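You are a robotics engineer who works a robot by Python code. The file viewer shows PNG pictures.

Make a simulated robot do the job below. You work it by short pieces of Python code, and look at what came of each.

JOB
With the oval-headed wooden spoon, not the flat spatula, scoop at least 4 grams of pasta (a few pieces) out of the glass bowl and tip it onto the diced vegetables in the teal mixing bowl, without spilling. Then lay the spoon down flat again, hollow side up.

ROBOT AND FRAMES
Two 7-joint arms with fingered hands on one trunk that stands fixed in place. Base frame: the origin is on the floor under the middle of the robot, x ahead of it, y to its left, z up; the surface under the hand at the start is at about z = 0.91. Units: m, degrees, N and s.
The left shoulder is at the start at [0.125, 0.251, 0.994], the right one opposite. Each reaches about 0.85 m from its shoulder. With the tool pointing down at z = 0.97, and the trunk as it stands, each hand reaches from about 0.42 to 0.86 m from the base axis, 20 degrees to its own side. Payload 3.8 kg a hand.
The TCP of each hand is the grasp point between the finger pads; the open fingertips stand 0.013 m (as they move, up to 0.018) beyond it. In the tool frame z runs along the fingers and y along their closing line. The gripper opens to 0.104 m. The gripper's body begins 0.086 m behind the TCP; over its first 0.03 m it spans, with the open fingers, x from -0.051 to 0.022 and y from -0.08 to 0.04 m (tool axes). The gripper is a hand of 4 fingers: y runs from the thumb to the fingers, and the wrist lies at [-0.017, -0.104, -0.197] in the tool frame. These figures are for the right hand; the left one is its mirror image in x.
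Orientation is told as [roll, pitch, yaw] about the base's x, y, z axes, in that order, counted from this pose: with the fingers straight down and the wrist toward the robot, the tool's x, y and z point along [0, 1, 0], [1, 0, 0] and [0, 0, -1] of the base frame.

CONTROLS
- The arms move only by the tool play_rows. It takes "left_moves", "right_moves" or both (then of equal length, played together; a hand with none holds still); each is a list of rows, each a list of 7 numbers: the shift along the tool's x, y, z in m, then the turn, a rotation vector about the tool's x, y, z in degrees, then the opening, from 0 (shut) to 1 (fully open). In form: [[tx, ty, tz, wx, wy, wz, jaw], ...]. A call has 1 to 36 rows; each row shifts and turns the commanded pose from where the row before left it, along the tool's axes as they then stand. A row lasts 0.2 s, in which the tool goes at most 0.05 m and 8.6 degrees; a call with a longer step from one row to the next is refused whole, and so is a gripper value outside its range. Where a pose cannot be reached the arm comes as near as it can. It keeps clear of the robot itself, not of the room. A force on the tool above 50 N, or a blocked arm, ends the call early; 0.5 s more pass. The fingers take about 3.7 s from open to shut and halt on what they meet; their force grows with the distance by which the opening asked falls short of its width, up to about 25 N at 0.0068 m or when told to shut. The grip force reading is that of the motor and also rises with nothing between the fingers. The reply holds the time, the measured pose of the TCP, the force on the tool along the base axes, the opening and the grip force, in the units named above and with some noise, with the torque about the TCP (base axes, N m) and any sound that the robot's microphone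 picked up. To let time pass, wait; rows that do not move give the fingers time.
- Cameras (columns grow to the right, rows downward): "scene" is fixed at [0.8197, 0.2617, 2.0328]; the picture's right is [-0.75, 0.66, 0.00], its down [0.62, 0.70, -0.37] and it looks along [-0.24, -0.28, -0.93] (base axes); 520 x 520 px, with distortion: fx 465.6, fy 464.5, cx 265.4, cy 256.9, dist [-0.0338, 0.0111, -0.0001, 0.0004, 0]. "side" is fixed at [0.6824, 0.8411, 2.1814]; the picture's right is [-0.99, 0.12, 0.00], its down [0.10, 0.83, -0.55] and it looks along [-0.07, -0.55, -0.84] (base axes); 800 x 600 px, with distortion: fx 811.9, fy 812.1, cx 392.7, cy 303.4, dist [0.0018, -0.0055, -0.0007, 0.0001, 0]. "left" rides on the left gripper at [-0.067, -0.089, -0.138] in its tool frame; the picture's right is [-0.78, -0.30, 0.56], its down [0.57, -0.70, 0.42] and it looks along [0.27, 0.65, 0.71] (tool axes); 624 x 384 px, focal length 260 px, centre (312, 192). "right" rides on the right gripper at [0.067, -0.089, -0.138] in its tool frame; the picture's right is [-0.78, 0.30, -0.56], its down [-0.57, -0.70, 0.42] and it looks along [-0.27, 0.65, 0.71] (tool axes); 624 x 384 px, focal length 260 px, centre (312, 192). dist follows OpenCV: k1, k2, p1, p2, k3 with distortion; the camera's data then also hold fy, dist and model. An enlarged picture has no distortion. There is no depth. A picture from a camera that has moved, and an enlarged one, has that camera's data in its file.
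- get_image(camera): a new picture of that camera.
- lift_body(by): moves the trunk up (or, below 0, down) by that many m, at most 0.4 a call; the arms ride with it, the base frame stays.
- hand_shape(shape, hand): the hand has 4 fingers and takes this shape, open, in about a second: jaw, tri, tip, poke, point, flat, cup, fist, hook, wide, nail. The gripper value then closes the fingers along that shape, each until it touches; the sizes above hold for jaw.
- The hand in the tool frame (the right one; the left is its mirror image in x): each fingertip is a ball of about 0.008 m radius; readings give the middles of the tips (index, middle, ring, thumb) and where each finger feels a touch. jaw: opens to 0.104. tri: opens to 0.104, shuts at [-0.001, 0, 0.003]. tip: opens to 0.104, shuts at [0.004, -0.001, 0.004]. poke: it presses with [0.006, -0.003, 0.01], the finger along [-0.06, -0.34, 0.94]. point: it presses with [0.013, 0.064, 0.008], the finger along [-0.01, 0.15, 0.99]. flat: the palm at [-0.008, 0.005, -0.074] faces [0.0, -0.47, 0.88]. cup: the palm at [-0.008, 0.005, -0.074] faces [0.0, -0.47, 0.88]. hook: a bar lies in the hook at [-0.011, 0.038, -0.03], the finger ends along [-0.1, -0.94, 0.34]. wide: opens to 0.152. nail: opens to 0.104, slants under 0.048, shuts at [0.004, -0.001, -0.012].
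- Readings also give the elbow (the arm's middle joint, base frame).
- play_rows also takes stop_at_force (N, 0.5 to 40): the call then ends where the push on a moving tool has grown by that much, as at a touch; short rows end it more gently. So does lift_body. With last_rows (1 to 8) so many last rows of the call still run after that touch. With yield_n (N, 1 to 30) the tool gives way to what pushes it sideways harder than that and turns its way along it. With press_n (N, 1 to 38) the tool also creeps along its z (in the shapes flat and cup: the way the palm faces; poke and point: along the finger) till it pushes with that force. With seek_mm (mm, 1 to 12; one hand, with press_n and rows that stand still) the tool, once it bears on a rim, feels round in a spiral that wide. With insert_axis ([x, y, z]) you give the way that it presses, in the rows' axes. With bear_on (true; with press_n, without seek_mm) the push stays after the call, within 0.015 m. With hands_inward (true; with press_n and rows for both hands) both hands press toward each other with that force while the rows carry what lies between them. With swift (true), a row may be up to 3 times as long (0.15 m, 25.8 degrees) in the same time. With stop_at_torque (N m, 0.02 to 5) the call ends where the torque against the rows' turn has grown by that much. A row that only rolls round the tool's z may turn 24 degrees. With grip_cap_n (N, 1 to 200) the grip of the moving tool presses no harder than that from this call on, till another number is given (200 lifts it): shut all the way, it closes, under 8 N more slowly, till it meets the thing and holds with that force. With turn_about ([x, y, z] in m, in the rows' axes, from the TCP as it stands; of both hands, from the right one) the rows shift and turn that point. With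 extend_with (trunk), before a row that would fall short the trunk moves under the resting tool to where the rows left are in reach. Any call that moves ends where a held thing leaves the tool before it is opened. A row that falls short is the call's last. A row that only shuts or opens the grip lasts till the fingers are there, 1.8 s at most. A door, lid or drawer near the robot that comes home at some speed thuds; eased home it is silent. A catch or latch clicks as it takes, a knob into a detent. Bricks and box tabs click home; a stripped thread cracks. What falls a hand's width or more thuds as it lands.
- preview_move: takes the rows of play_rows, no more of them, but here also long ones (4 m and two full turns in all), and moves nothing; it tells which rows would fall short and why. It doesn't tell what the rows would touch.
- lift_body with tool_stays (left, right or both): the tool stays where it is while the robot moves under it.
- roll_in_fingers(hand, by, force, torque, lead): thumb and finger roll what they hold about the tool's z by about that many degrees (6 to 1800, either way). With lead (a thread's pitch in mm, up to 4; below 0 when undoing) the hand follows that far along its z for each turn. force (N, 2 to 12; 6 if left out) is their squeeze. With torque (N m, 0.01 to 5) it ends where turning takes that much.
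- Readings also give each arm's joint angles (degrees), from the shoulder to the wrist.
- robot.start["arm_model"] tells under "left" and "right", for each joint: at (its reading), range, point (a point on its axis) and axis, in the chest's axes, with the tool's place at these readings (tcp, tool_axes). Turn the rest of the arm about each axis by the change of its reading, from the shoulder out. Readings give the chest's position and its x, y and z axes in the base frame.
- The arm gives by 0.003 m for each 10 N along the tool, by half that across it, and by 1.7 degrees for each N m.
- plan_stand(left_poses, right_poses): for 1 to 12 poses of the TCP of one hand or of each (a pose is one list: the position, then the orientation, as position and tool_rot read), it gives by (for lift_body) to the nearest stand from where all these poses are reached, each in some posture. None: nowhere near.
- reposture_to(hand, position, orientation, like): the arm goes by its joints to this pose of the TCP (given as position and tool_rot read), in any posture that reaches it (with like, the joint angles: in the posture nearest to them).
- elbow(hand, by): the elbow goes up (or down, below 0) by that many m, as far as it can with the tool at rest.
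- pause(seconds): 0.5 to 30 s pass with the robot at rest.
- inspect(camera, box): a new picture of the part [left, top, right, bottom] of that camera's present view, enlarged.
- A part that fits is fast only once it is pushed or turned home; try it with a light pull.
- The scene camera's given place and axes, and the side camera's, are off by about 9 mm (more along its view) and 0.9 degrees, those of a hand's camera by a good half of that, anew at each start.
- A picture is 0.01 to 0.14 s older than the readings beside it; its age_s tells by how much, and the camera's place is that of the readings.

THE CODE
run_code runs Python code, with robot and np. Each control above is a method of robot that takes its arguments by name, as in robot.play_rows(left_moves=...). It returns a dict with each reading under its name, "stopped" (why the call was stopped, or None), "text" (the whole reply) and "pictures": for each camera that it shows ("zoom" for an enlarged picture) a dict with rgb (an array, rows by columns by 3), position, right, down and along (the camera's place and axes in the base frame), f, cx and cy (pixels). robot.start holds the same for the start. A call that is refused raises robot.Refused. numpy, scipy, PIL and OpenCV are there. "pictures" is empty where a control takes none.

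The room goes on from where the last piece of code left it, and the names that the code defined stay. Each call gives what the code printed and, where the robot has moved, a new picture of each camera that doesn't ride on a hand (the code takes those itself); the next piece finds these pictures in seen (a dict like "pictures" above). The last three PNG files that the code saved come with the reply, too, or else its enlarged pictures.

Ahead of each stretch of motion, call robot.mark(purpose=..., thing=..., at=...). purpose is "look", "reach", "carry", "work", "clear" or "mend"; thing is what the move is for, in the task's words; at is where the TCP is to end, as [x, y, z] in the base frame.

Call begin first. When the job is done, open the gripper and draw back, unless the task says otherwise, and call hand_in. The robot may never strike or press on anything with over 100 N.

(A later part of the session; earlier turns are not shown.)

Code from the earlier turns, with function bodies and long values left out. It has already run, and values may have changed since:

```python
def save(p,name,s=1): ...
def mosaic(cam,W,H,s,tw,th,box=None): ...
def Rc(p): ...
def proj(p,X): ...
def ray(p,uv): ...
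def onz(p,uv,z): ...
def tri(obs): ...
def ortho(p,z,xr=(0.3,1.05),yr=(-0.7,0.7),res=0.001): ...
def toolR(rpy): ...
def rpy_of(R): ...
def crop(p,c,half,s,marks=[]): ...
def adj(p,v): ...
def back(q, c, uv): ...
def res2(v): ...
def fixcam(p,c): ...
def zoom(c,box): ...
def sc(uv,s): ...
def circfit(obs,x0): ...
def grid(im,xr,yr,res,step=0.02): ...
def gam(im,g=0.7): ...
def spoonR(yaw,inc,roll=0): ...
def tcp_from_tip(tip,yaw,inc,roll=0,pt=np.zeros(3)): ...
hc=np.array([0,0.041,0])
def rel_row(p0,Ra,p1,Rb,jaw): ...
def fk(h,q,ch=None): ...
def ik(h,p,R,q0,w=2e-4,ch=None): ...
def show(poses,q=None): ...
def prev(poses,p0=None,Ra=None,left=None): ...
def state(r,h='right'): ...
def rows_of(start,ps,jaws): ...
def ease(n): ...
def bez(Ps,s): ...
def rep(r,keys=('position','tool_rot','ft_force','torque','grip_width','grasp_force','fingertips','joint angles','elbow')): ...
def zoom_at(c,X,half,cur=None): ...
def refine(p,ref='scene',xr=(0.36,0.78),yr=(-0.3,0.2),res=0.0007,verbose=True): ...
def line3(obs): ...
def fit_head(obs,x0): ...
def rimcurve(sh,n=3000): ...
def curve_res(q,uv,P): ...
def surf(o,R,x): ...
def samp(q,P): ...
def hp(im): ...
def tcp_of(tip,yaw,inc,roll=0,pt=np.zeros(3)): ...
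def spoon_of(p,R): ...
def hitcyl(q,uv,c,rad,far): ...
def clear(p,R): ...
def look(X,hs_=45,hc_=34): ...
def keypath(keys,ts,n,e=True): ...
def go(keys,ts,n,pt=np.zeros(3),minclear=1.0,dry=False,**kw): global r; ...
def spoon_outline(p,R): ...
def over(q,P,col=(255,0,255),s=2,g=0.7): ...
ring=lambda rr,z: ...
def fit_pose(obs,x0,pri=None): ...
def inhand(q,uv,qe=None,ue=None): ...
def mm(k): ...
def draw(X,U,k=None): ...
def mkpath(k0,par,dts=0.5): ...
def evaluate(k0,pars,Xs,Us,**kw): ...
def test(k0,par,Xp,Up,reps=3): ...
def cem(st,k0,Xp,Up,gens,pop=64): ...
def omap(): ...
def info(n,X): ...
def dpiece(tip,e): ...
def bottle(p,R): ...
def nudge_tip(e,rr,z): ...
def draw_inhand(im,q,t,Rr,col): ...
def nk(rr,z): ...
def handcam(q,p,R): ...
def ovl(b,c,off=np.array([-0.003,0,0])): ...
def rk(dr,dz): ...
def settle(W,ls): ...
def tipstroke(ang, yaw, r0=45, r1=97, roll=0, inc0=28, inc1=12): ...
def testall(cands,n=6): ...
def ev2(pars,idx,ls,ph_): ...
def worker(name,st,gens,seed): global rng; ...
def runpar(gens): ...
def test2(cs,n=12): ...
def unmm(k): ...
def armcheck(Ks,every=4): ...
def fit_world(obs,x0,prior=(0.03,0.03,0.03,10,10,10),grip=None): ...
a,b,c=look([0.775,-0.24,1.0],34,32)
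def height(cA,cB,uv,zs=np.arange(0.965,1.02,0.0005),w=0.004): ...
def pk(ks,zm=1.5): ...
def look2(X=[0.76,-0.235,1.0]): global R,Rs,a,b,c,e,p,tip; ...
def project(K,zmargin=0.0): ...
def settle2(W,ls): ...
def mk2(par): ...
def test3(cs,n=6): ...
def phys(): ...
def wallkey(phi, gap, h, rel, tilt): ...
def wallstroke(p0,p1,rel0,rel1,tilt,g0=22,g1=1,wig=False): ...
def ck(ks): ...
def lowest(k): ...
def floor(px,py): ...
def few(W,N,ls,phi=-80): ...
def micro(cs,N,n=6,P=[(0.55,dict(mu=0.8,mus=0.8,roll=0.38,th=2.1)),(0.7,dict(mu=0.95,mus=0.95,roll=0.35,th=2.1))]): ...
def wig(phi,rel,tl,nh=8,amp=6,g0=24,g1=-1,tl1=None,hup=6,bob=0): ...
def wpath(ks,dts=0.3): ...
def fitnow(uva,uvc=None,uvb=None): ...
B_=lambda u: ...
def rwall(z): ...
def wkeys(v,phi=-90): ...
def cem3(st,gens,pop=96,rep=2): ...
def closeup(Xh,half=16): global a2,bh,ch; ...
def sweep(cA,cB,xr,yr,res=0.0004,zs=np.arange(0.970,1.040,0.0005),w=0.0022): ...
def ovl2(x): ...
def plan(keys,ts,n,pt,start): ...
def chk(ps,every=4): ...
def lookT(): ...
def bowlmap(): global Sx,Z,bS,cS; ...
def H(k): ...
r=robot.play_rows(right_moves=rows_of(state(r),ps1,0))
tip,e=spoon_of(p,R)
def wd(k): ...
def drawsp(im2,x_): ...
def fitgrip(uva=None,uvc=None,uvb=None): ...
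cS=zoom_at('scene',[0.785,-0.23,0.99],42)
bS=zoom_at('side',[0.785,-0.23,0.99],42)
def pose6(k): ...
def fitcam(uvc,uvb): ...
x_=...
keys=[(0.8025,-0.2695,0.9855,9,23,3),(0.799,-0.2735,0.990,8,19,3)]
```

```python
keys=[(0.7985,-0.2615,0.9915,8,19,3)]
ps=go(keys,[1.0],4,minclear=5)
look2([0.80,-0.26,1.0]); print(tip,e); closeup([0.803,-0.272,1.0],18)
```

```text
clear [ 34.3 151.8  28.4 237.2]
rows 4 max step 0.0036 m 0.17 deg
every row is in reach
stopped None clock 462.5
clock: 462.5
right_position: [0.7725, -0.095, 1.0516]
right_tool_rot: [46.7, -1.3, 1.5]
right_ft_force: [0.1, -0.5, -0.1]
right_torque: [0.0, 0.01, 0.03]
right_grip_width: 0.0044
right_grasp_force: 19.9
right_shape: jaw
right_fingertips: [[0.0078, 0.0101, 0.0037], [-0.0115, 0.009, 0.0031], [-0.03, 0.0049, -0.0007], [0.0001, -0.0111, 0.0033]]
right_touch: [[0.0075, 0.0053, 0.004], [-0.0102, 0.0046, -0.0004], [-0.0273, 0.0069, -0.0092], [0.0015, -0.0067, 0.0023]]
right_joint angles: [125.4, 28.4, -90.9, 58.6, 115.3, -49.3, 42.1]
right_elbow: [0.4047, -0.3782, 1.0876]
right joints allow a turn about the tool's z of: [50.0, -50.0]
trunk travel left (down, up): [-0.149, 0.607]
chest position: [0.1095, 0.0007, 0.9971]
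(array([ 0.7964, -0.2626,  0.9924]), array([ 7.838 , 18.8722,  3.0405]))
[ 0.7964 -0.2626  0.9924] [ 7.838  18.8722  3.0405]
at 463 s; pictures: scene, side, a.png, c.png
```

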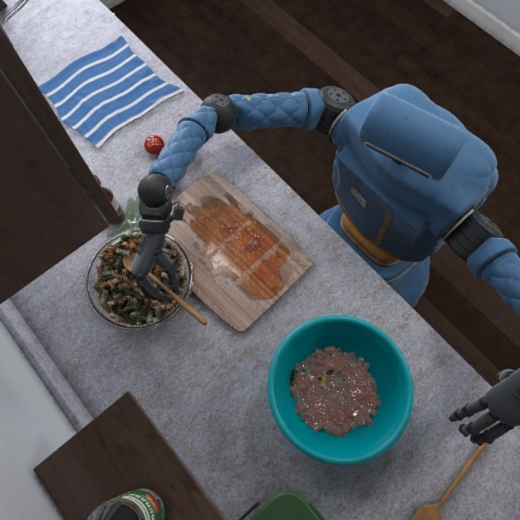

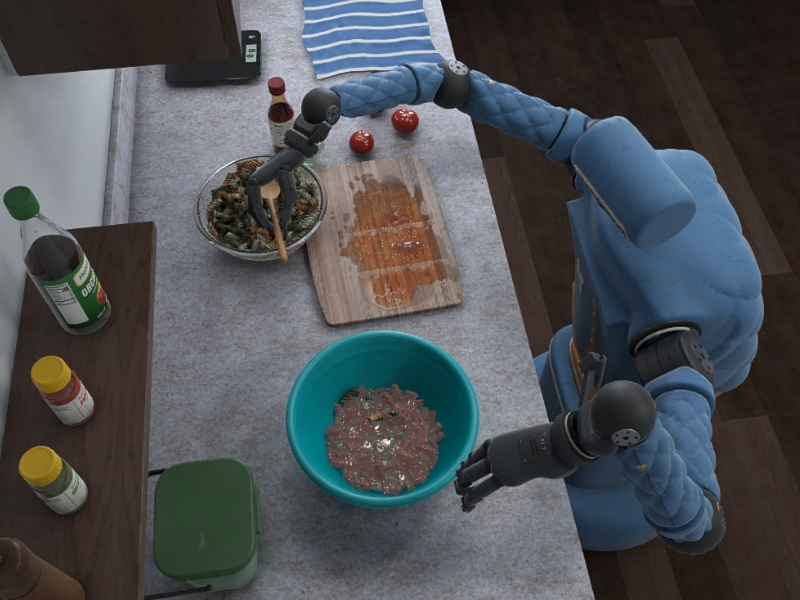

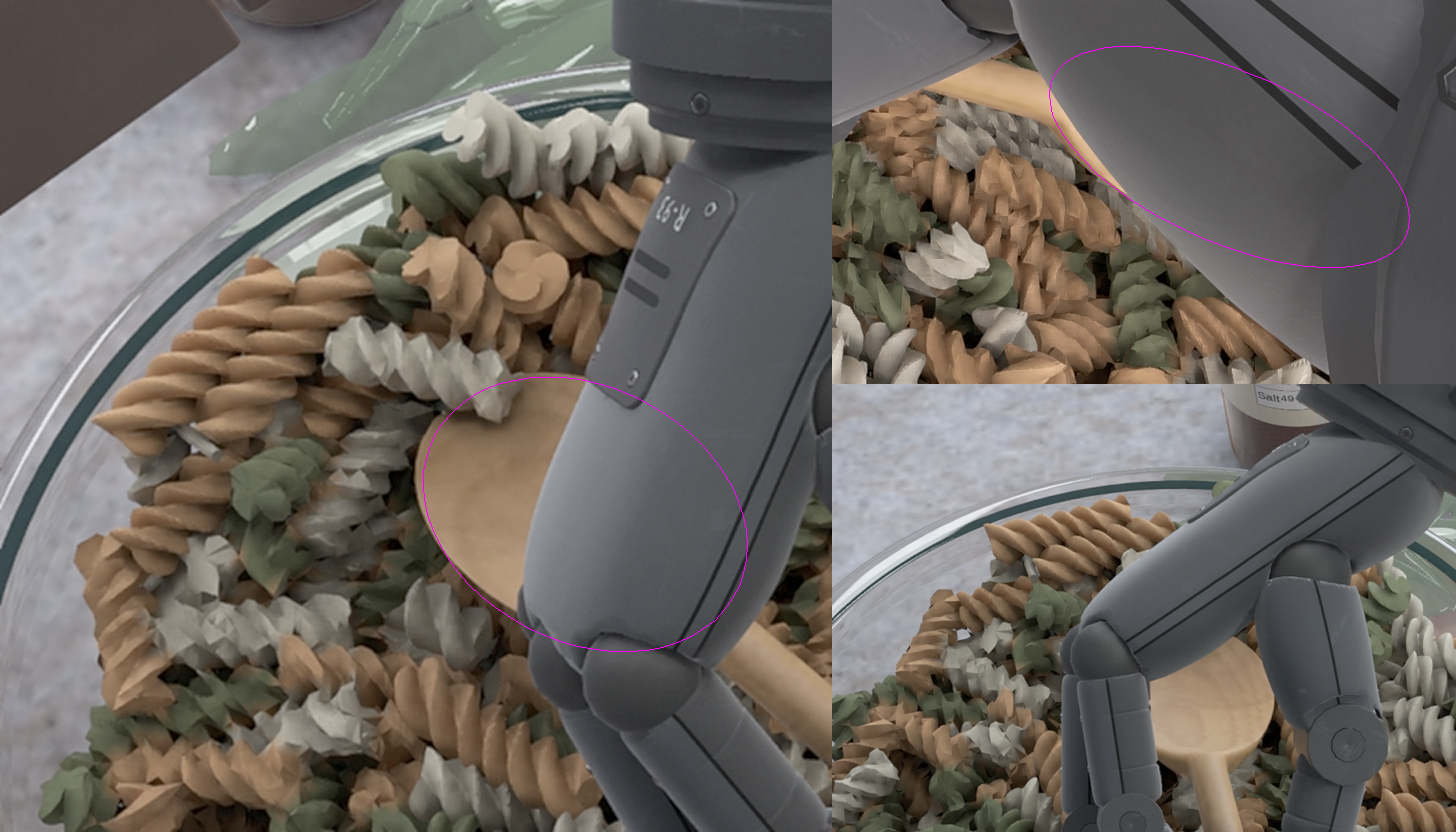

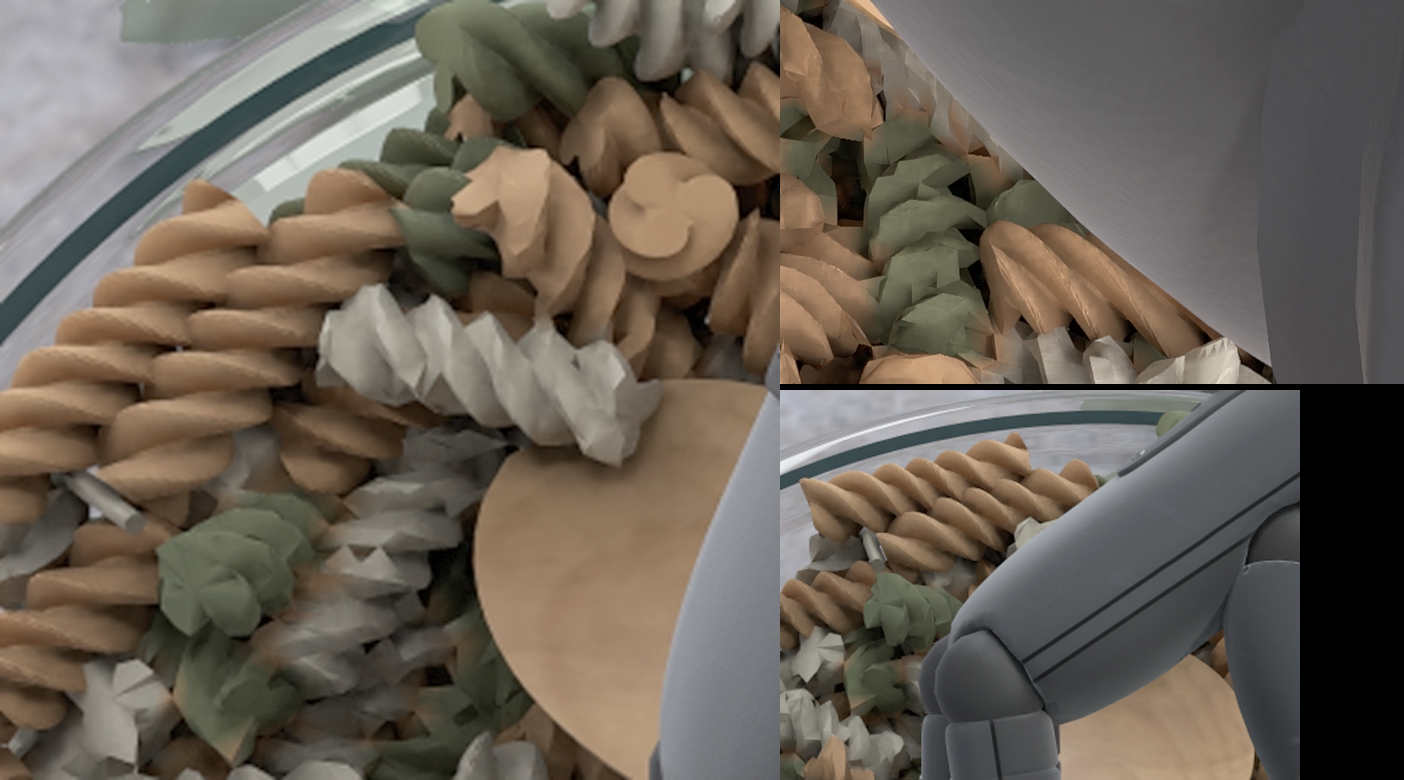

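```python
keys=[(0.7985,-0.2675,0.9958,8,18.5,3),(0.8015,-0.2765,0.9965,9,18,3)]
ps=go(keys,[0.4,1.0],6,minclear=5)
look2([0.80,-0.26,1.0]); print(tip,e); closeup([0.803,-0.272,1.0],18)
```

```text
clear [ 31.1 153.5  30.9 239. ]
rows 6 max step 0.0029 m 0.38 deg
every row is in reach
stopped None clock 464.5
clock: 464.5
right_position: [0.777, -0.1096, 1.0517]
right_tool_rot: [45.9, -1.5, 2.7]
right_ft_force: [-0.2, 0.3, 0.7]
right_torque: [0.03, -0.04, -0.01]
right_grip_width: 0.0044
right_grasp_force: 20.3
right_shape: jaw
right_fingertips: [[0.0078, 0.0101, 0.0037], [-0.0115, 0.009, 0.0031], [-0.03, 0.0049, -0.0007], [0.0001, -0.0111, 0.0033]]
right_touch: [[0.0069, 0.0061, 0.0039], [-0.0102, 0.0045, 0.0003], [-0.0282, 0.0069, -0.0084], [0.0004, -0.0063, 0.0024]]
right_joint angles: [124.8, 28.4, -89.3, 55.8, 116.2, -51.9, 37.8]
right_elbow: [0.4053, -0.3768, 1.0855]
right joints allow a turn about the tool's z of: [50.0, -50.0]
trunk travel left (down, up): [-0.149, 0.607]
chest position: [0.1095, 0.0007, 0.9971]
(array([ 0.8046, -0.2775,  0.9949]), array([ 9.0553, 18.0552,  3.1569]))
[ 0.8046 -0.2775  0.9949] [ 9.0553 18.0552  3.1569]
at 465 s; pictures: scene, side, a.png, c.png
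```

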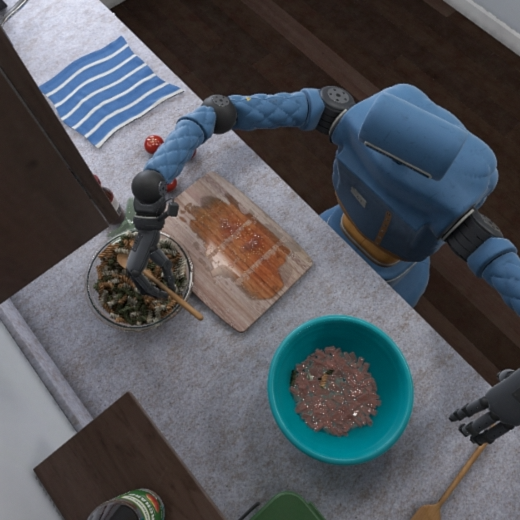

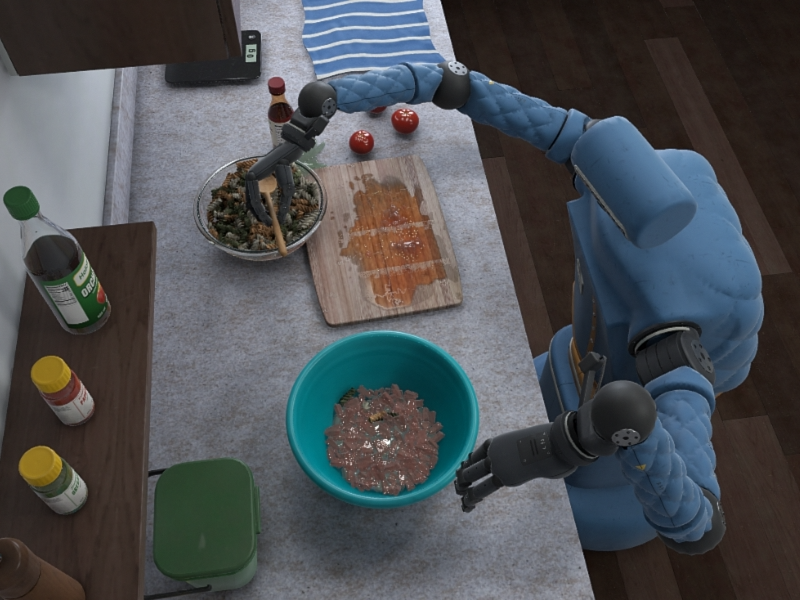

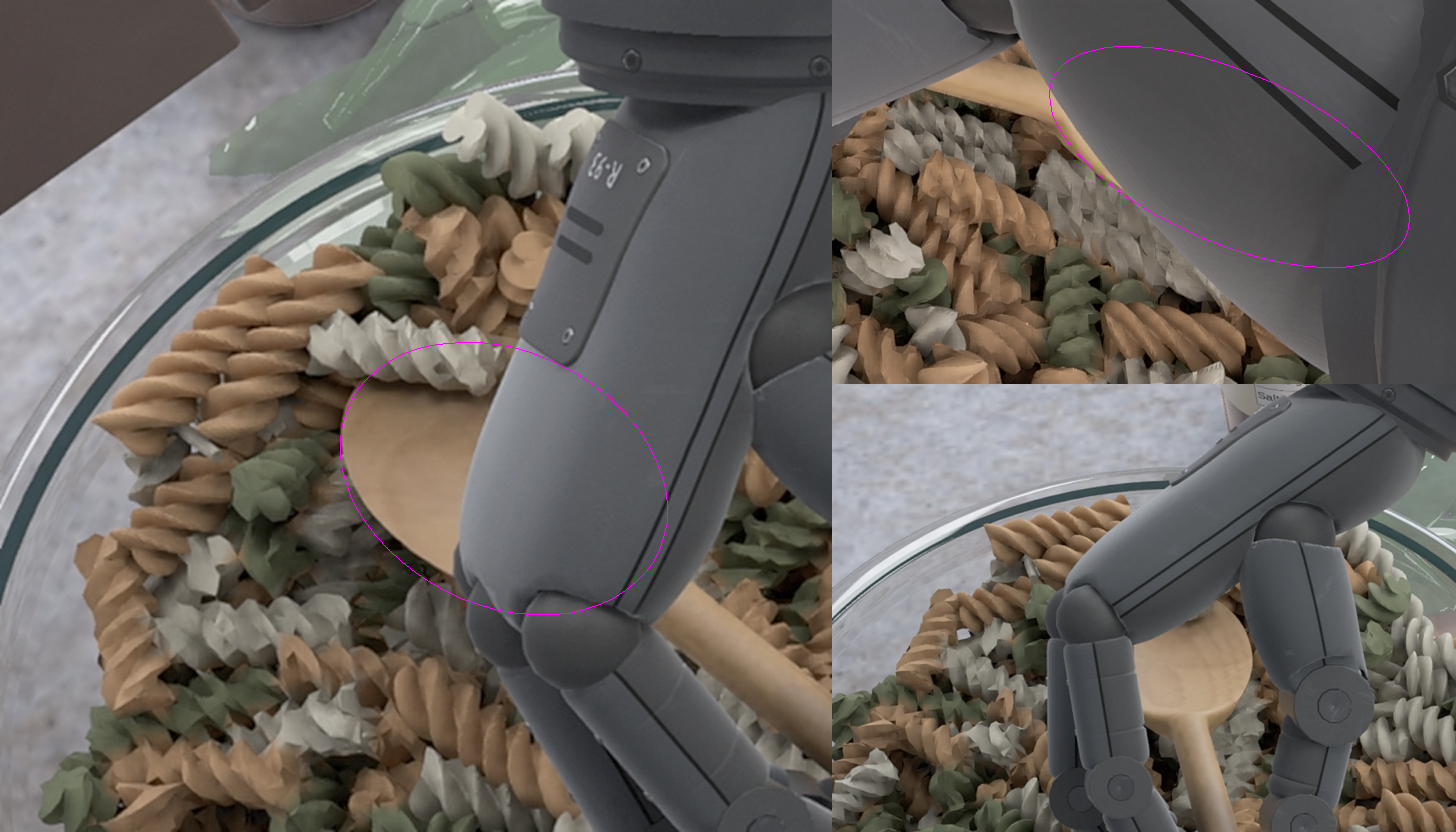

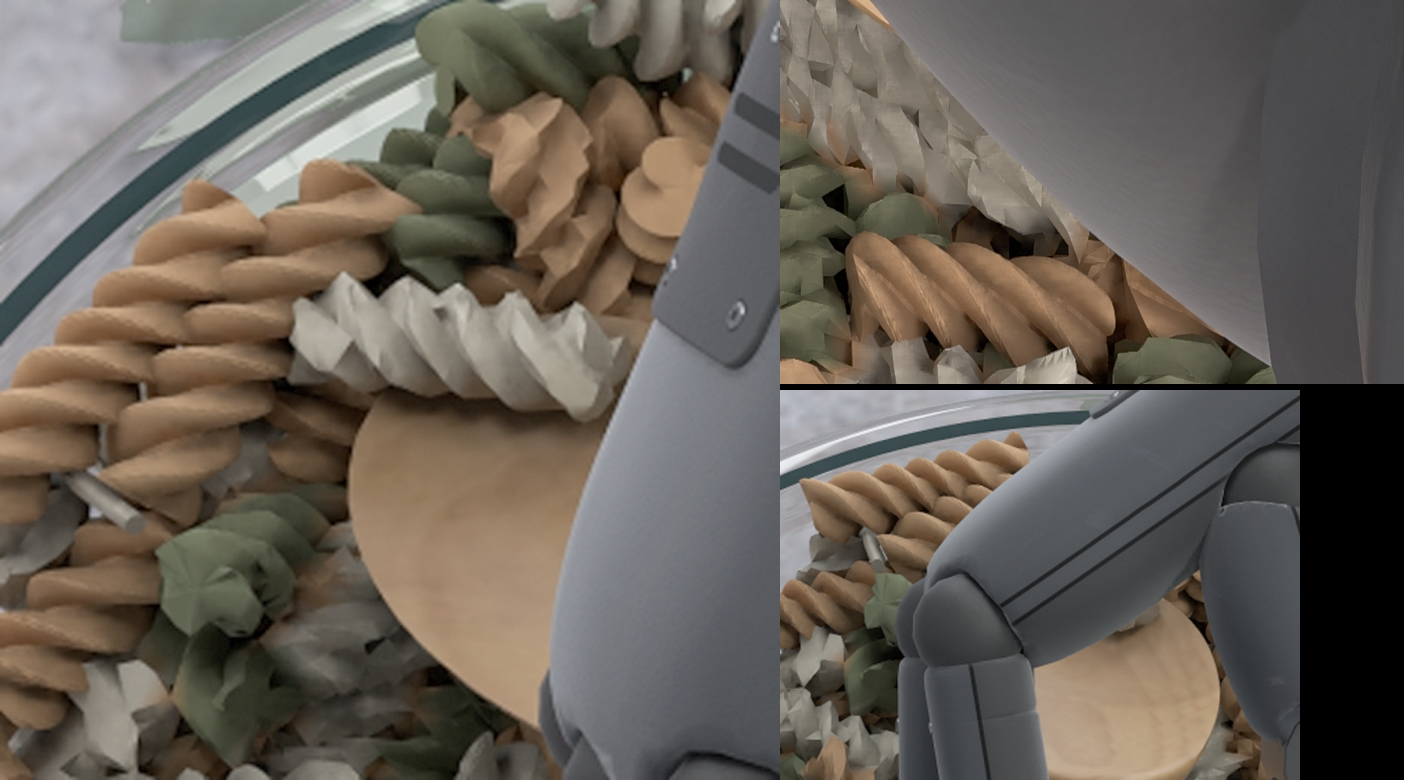

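```python
keys=[(0.8025,-0.2735,1.000,9,13,1),(0.797,-0.262,1.017,11,6,-1),(0.785,-0.222,1.047,17,-3,-2)]
pe,_=tcp_of(keys[-1][:3],*keys[-1][3:]); robot.mark(purpose='carry',thing='pasta on the spoon',at=[float(v) for v in pe])
ps=go(keys,[0.28,0.58,1.0],14,minclear=5)
look2([0.78,-0.235,1.015]); print(tip,e)
```

```text
clear [ 15.6  79.2   3.6 180.3]
rows 14 max step 0.0088 m 2.40 deg
every row is in reach
NOT RUN
[ 0.8046 -0.2775  0.9949] [ 9.0553 18.0552  3.1569]
at 466 s; pictures: scene, side, a.png
```

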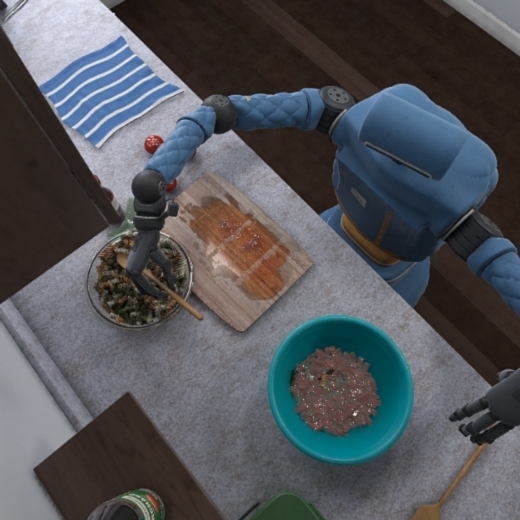

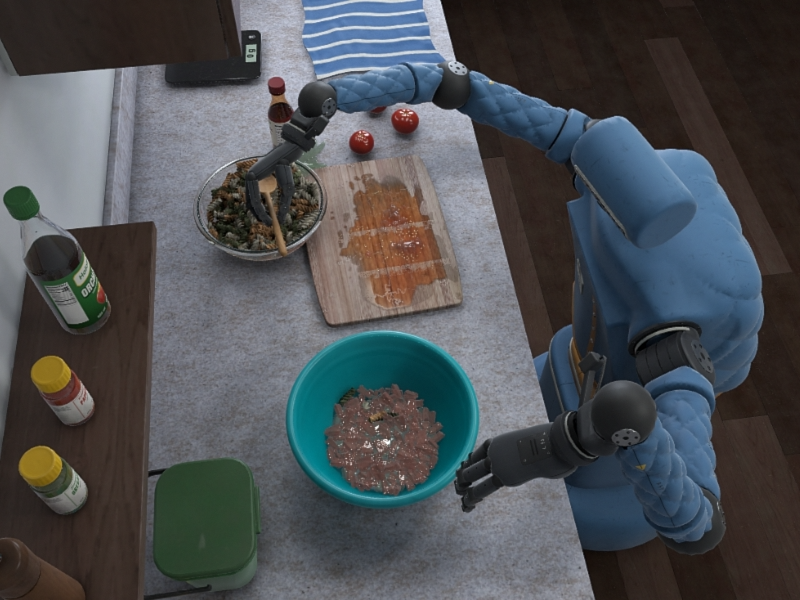

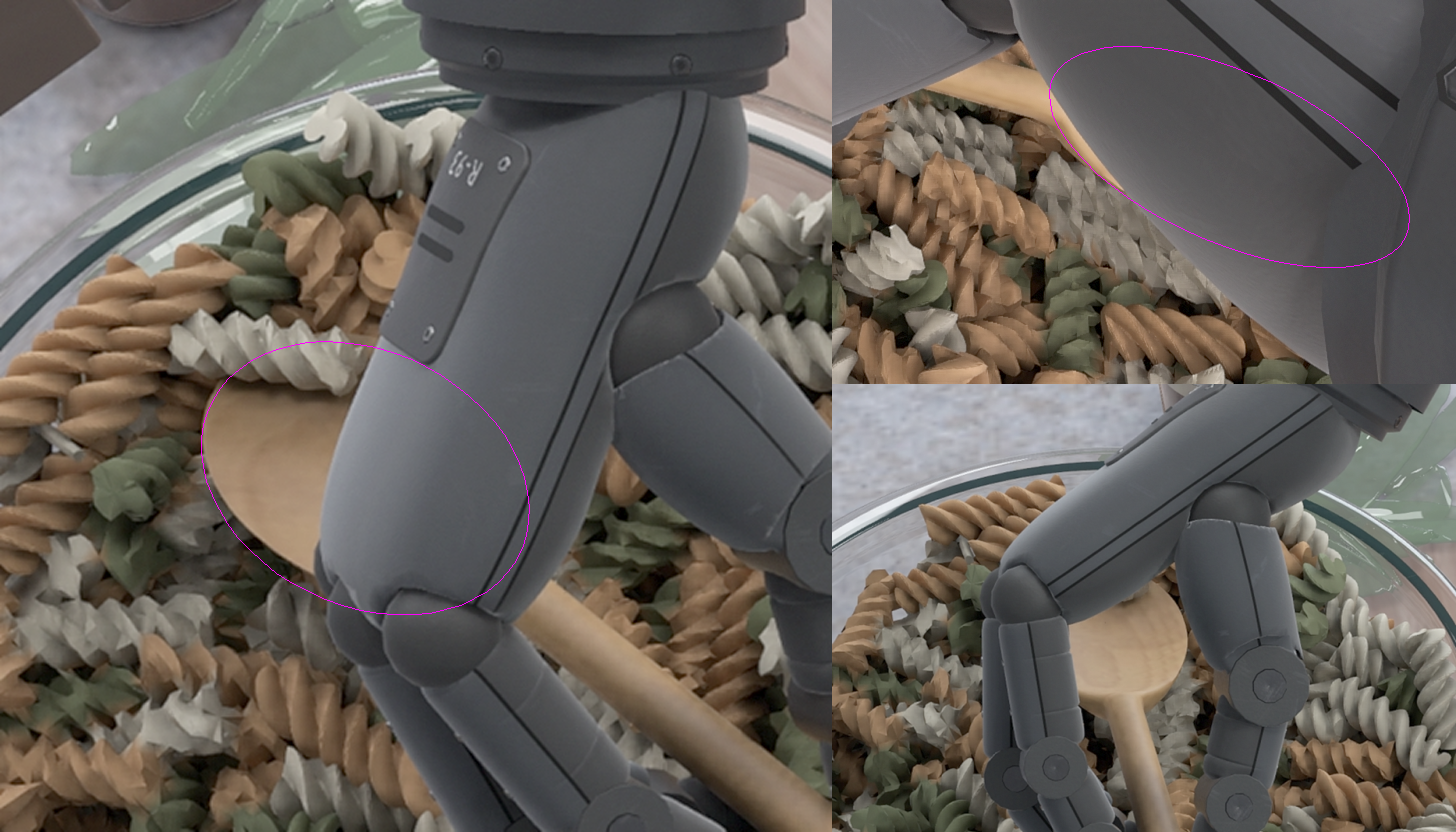

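```python
keys=[(0.8025,-0.2735,1.000,9,13,1),(0.797,-0.262,1.021,11,6,-1),(0.785,-0.222,1.054,17,-3,-2)]
ps=go(keys,[0.28,0.58,1.0],14,minclear=5)
look2([0.78,-0.235,1.015]); print(tip,e)
```

```text
clear [ 20.8  79.5  10.  180.8]
rows 14 max step 0.0088 m 2.40 deg
every row is in reach
stopped None clock 472.2
clock: 472.2
right_position: [0.7292, -0.0507, 1.0466]
right_tool_rot: [24.5, 1.3, 11.4]
right_ft_force: [-1.4, -0.2, -0.4]
right_torque: [0.05, 0.0, 0.01]
right_grip_width: 0.004
right_grasp_force: 20.2
right_shape: jaw
right_fingertips: [[0.0078, 0.0101, 0.0037], [-0.0115, 0.009, 0.0031], [-0.03, 0.0049, -0.0007], [0.0001, -0.0111, 0.0033]]
right_touch: [[0.0072, 0.0048, 0.004], [-0.01, 0.005, 0.0001], [-0.0281, 0.0065, -0.0097], [0.0015, -0.0061, 0.0019]]
right_joint angles: [133.2, 18.2, -95.9, 55.9, 111.1, -63.9, 36.2]
right_elbow: [0.4076, -0.3239, 1.1327]
right joints allow a turn about the tool's z of: [50.0, -50.0]
trunk travel left (down, up): [-0.149, 0.607]
chest position: [0.1097, 0.0009, 0.9966]
(array([ 0.7824, -0.2218,  1.0546]), array([17.0481, -2.9537, -1.8486]))
[ 0.7824 -0.2218  1.0546] [17.0481 -2.9537 -1.8486]
at 472 s; pictures: scene, side, a.png
```

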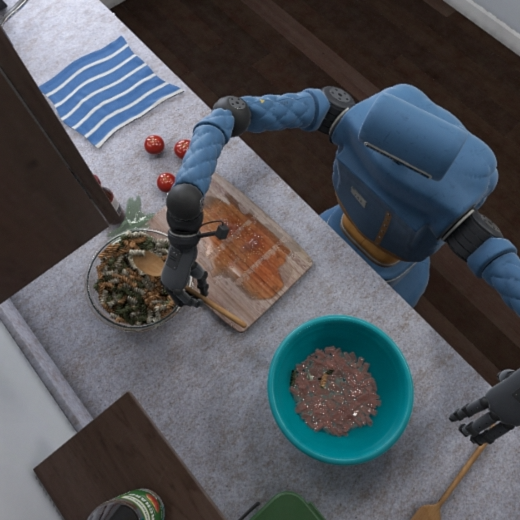

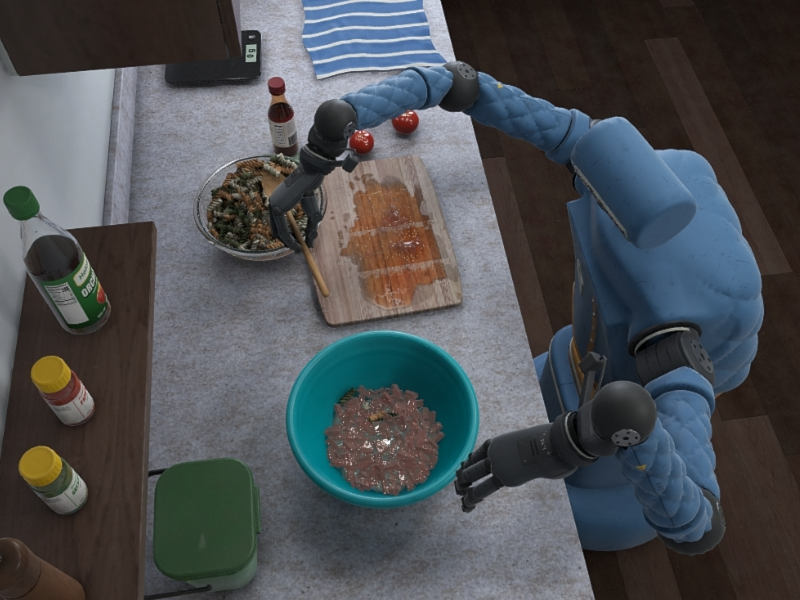

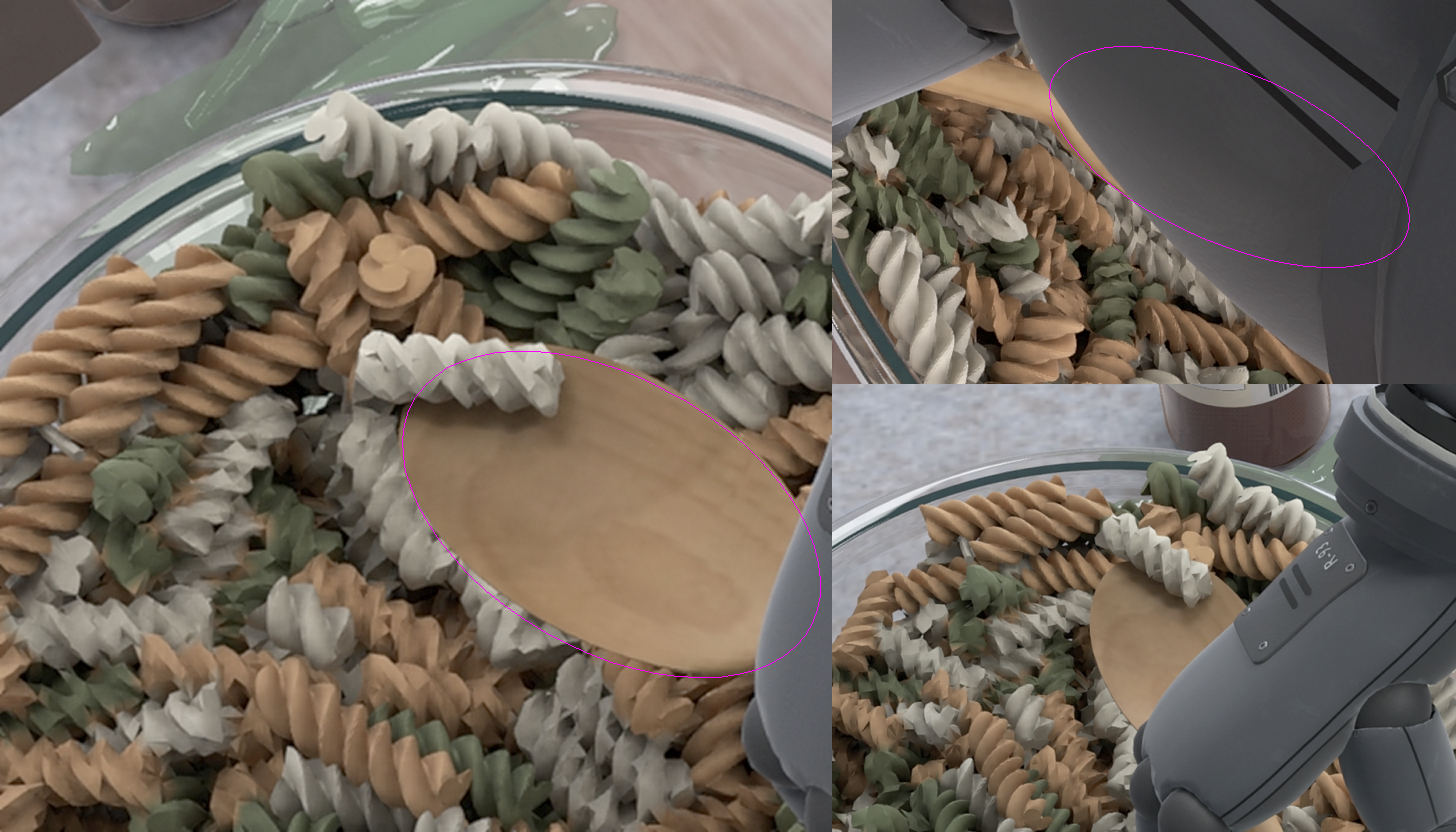

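```python
carry=[(0.755,-0.135,1.060,27,0,-2),(0.718,-0.04,1.066,46,1,-2),(0.648,0.09,1.073,70,1,-2),(0.594,0.21,1.072,87,1,0)]
ps1=plan(carry,[0.15,0.39,0.7,1.0],34,hc,state(r))
tipk=[(0.584,0.258,1.058,90,7,12),(0.586,0.286,1.031,92,20,24),(0.590,0.298,1.010,92,33,35),(0.594,0.301,1.003,92,40,41)]
ps2=plan(tipk,[0.3,0.58,0.83,1.0],18,hc,ps1[-1])
print(np.array([clear(*x) for x in ps1]).min(0),np.array([clear(*x) for x in ps2]).min(0))
print(robot.preview_move(right_moves=rows_of(state(r),ps1[1::2]+ps2,0))['text'][:500]); chk(ps1+ps2,4)
```

```text
[29.7 24.6 17.8 16.2] [307.4  19.2 195.7  -3.8]
rows 35 max step 0.0320 m 5.97 deg
every row is in reach
right fingertips at the last pose, as now bent (base frame): [[0.488, 0.304, 1.103], [0.495, 0.308, 1.086], [0.505, 0.307, 1.068], [0.482, 0.289, 1.087]]
3 tcp [ 0.711 -0.031  1.056] el [ 0.41  -0.316  1.129] wr [ 0.644 -0.157  1.227] err 0.0 0.0 [ 58.4 155.7] [132  17 -93  55 114 -65  32]
7 tcp [ 0.681 -0.002  1.063] el [ 0.412 -0.311  1.129] wr [ 0.634 -0.139  1.233] err 0.0 0.0 [ 38.7 120.8] [131  16 -90  56 117 -66  29]
11 tcp [0.64  0.036 1.068] el [ 0.415 -0.297  1.128] wr [ 0.62  -0.109  1.236] err 0.0 0.0 [32.2 80.4] [131  13 -87  58 121 -68  23]
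15 tcp [0.594 0.075 1.072] el [ 0.417 -0.276  1.127] wr [ 0.604 -0.071  1.24 ] err 0.0 0.0 [43.6 50.1] [130  10 -83  59 124 -71  18]
19 tcp [0.544 0.113 1.076] el [ 0.419 -0.249  1.127] wr [ 0.583 -0.028  1.244] err 0.0 0.0 [48.8 31.8] [130   5 -80  59 127 -74  12]
23 tcp [0.506 0.149 1.077] el [ 0.416 -0.213  1.126] wr [0.568 0.016 1.245] err 0.0 0.0 [28.8 21.1] [129  -2 -78  56 130 -77   7]
27 tcp [0.479 0.181 1.077] el [ 0.41  -0.177  1.124] wr [0.557 0.055 1.243] err 0.0 0.0 [25.8 16.9] [129  -8 -76  50 131 -79   2]
31 tcp [0.462 0.207 1.076] el [ 0.401 -0.145  1.122] wr [0.55  0.085 1.241] err 0.0 0.0 [27.4 16.2] [130 -14 -74  44 133 -81  -3]
35 tcp [0.452 0.228 1.075] el [ 0.398 -0.13   1.115] wr [0.547 0.101 1.232] err 0.0 0.0 [26.3 15.8] [129 -17 -73  42 133 -79  -5]
39 tcp [0.447 0.257 1.076] el [ 0.403 -0.121  1.091] wr [0.558 0.11  1.202] err 0.0 0.0 [23.2 15.3] [124 -19 -69  41 136 -74  -9]
43 tcp [0.456 0.28  1.079] el [ 0.408 -0.108  1.053] wr [0.587 0.112 1.147] err 0.0 0.0 [19.2 13.3] [115 -22 -64  35 141 -70 -13]
47 tcp [0.474 0.293 1.086] el [ 0.416 -0.114  1.01 ] wr [0.599 0.108 1.093] err 0.0 0.0 [23.8 13.1] [107 -20 -60  39 145 -60 -11]
51 tcp [0.488 0.296 1.092] el [ 0.419 -0.12   0.988] wr [0.6   0.104 1.069] err 0.0 0.0 [32.7 -3.8] [102 -19 -58  43 146 -54 -10]
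at 472 s; pictures: scene, side
```

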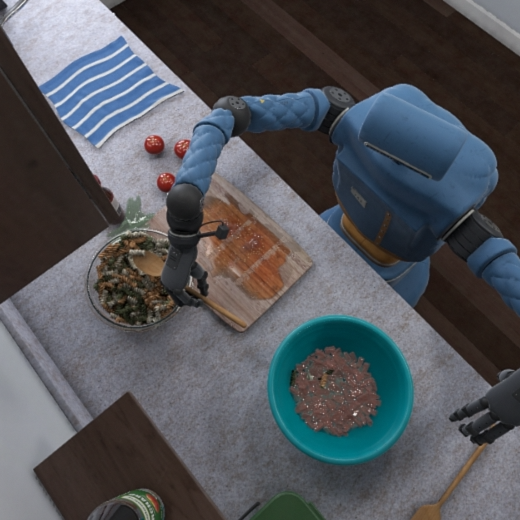

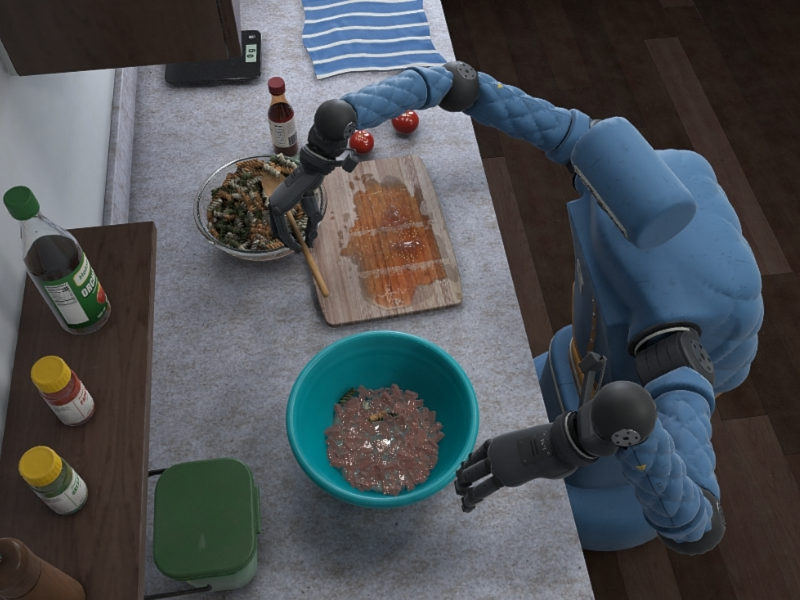

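```python
robot.mark(purpose='carry',thing='pasta on the spoon, to the teal mixing bowl',at=[float(v) for v in ps1[-1][0]])
r=robot.play_rows(right_moves=rows_of(state(r),ps1,0)); print(r['stopped'],spoon_of(*state(r)))
tipk=[(0.584,0.260,1.058,90,6,12),(0.586,0.287,1.034,92,18,23),(0.589,0.296,1.018,92,28,31)]
if r['stopped'] is None and np.linalg.norm(state(r)[0]-ps1[-1][0])<0.008:
    pe,_=tcp_of(tipk[-1][:3],*tipk[-1][3:],pt=hc); robot.mark(purpose='work',thing='pasta, tipped onto the diced vegetables',at=[float(v) for v in pe])
    ps=go(tipk,[0.4,0.73,1.0],15,pt=hc,minclear=8)
lookT(); bowlmap()
```

```text
rows 34 max step 0.0160 m 2.99 deg
None (array([0.6357, 0.2088, 1.071 ]), array([87.1731,  1.1987, -0.1352]))
clear [307.6  18.7 217.3  12.4]
rows 15 max step 0.0077 m 4.38 deg
every row is in reach
stopped None clock 483.5
clock: 483.5
right_position: [0.4679, 0.2902, 1.0831]
right_tool_rot: [61.4, -24.1, 70.9]
right_ft_force: [0.3, -1.0, 0.3]
right_torque: [-0.01, -0.02, 0.02]
right_grip_width: 0.004
right_grasp_force: 20.8
right_shape: jaw
right_fingertips: [[0.0078, 0.0101, 0.0037], [-0.0115, 0.009, 0.0031], [-0.03, 0.0049, -0.0007], [0.0001, -0.0111, 0.0033]]
right_touch: [[0.0067, 0.0036, 0.0041], [-0.0099, 0.0049, -0.0005], [-0.0279, 0.0075, -0.0085], [0.0007, -0.0064, 0.0015]]
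right_joint angles: [112.1, -18.6, -68.4, 41.0, 151.4, -60.7, -13.4]
right_elbow: [0.4171, -0.1236, 1.0333]
right joints allow a turn about the tool's z of: [60.0, -10.0]
trunk travel left (down, up): [-0.149, 0.607]
chest position: [0.1104, 0.0018, 0.9973]
(array([0.6262, 0.2963, 0.9989]), array([91.7352, 27.7632, 30.7451]))
at 484 s; pictures: scene, side, a.png, b.png, c.png
```

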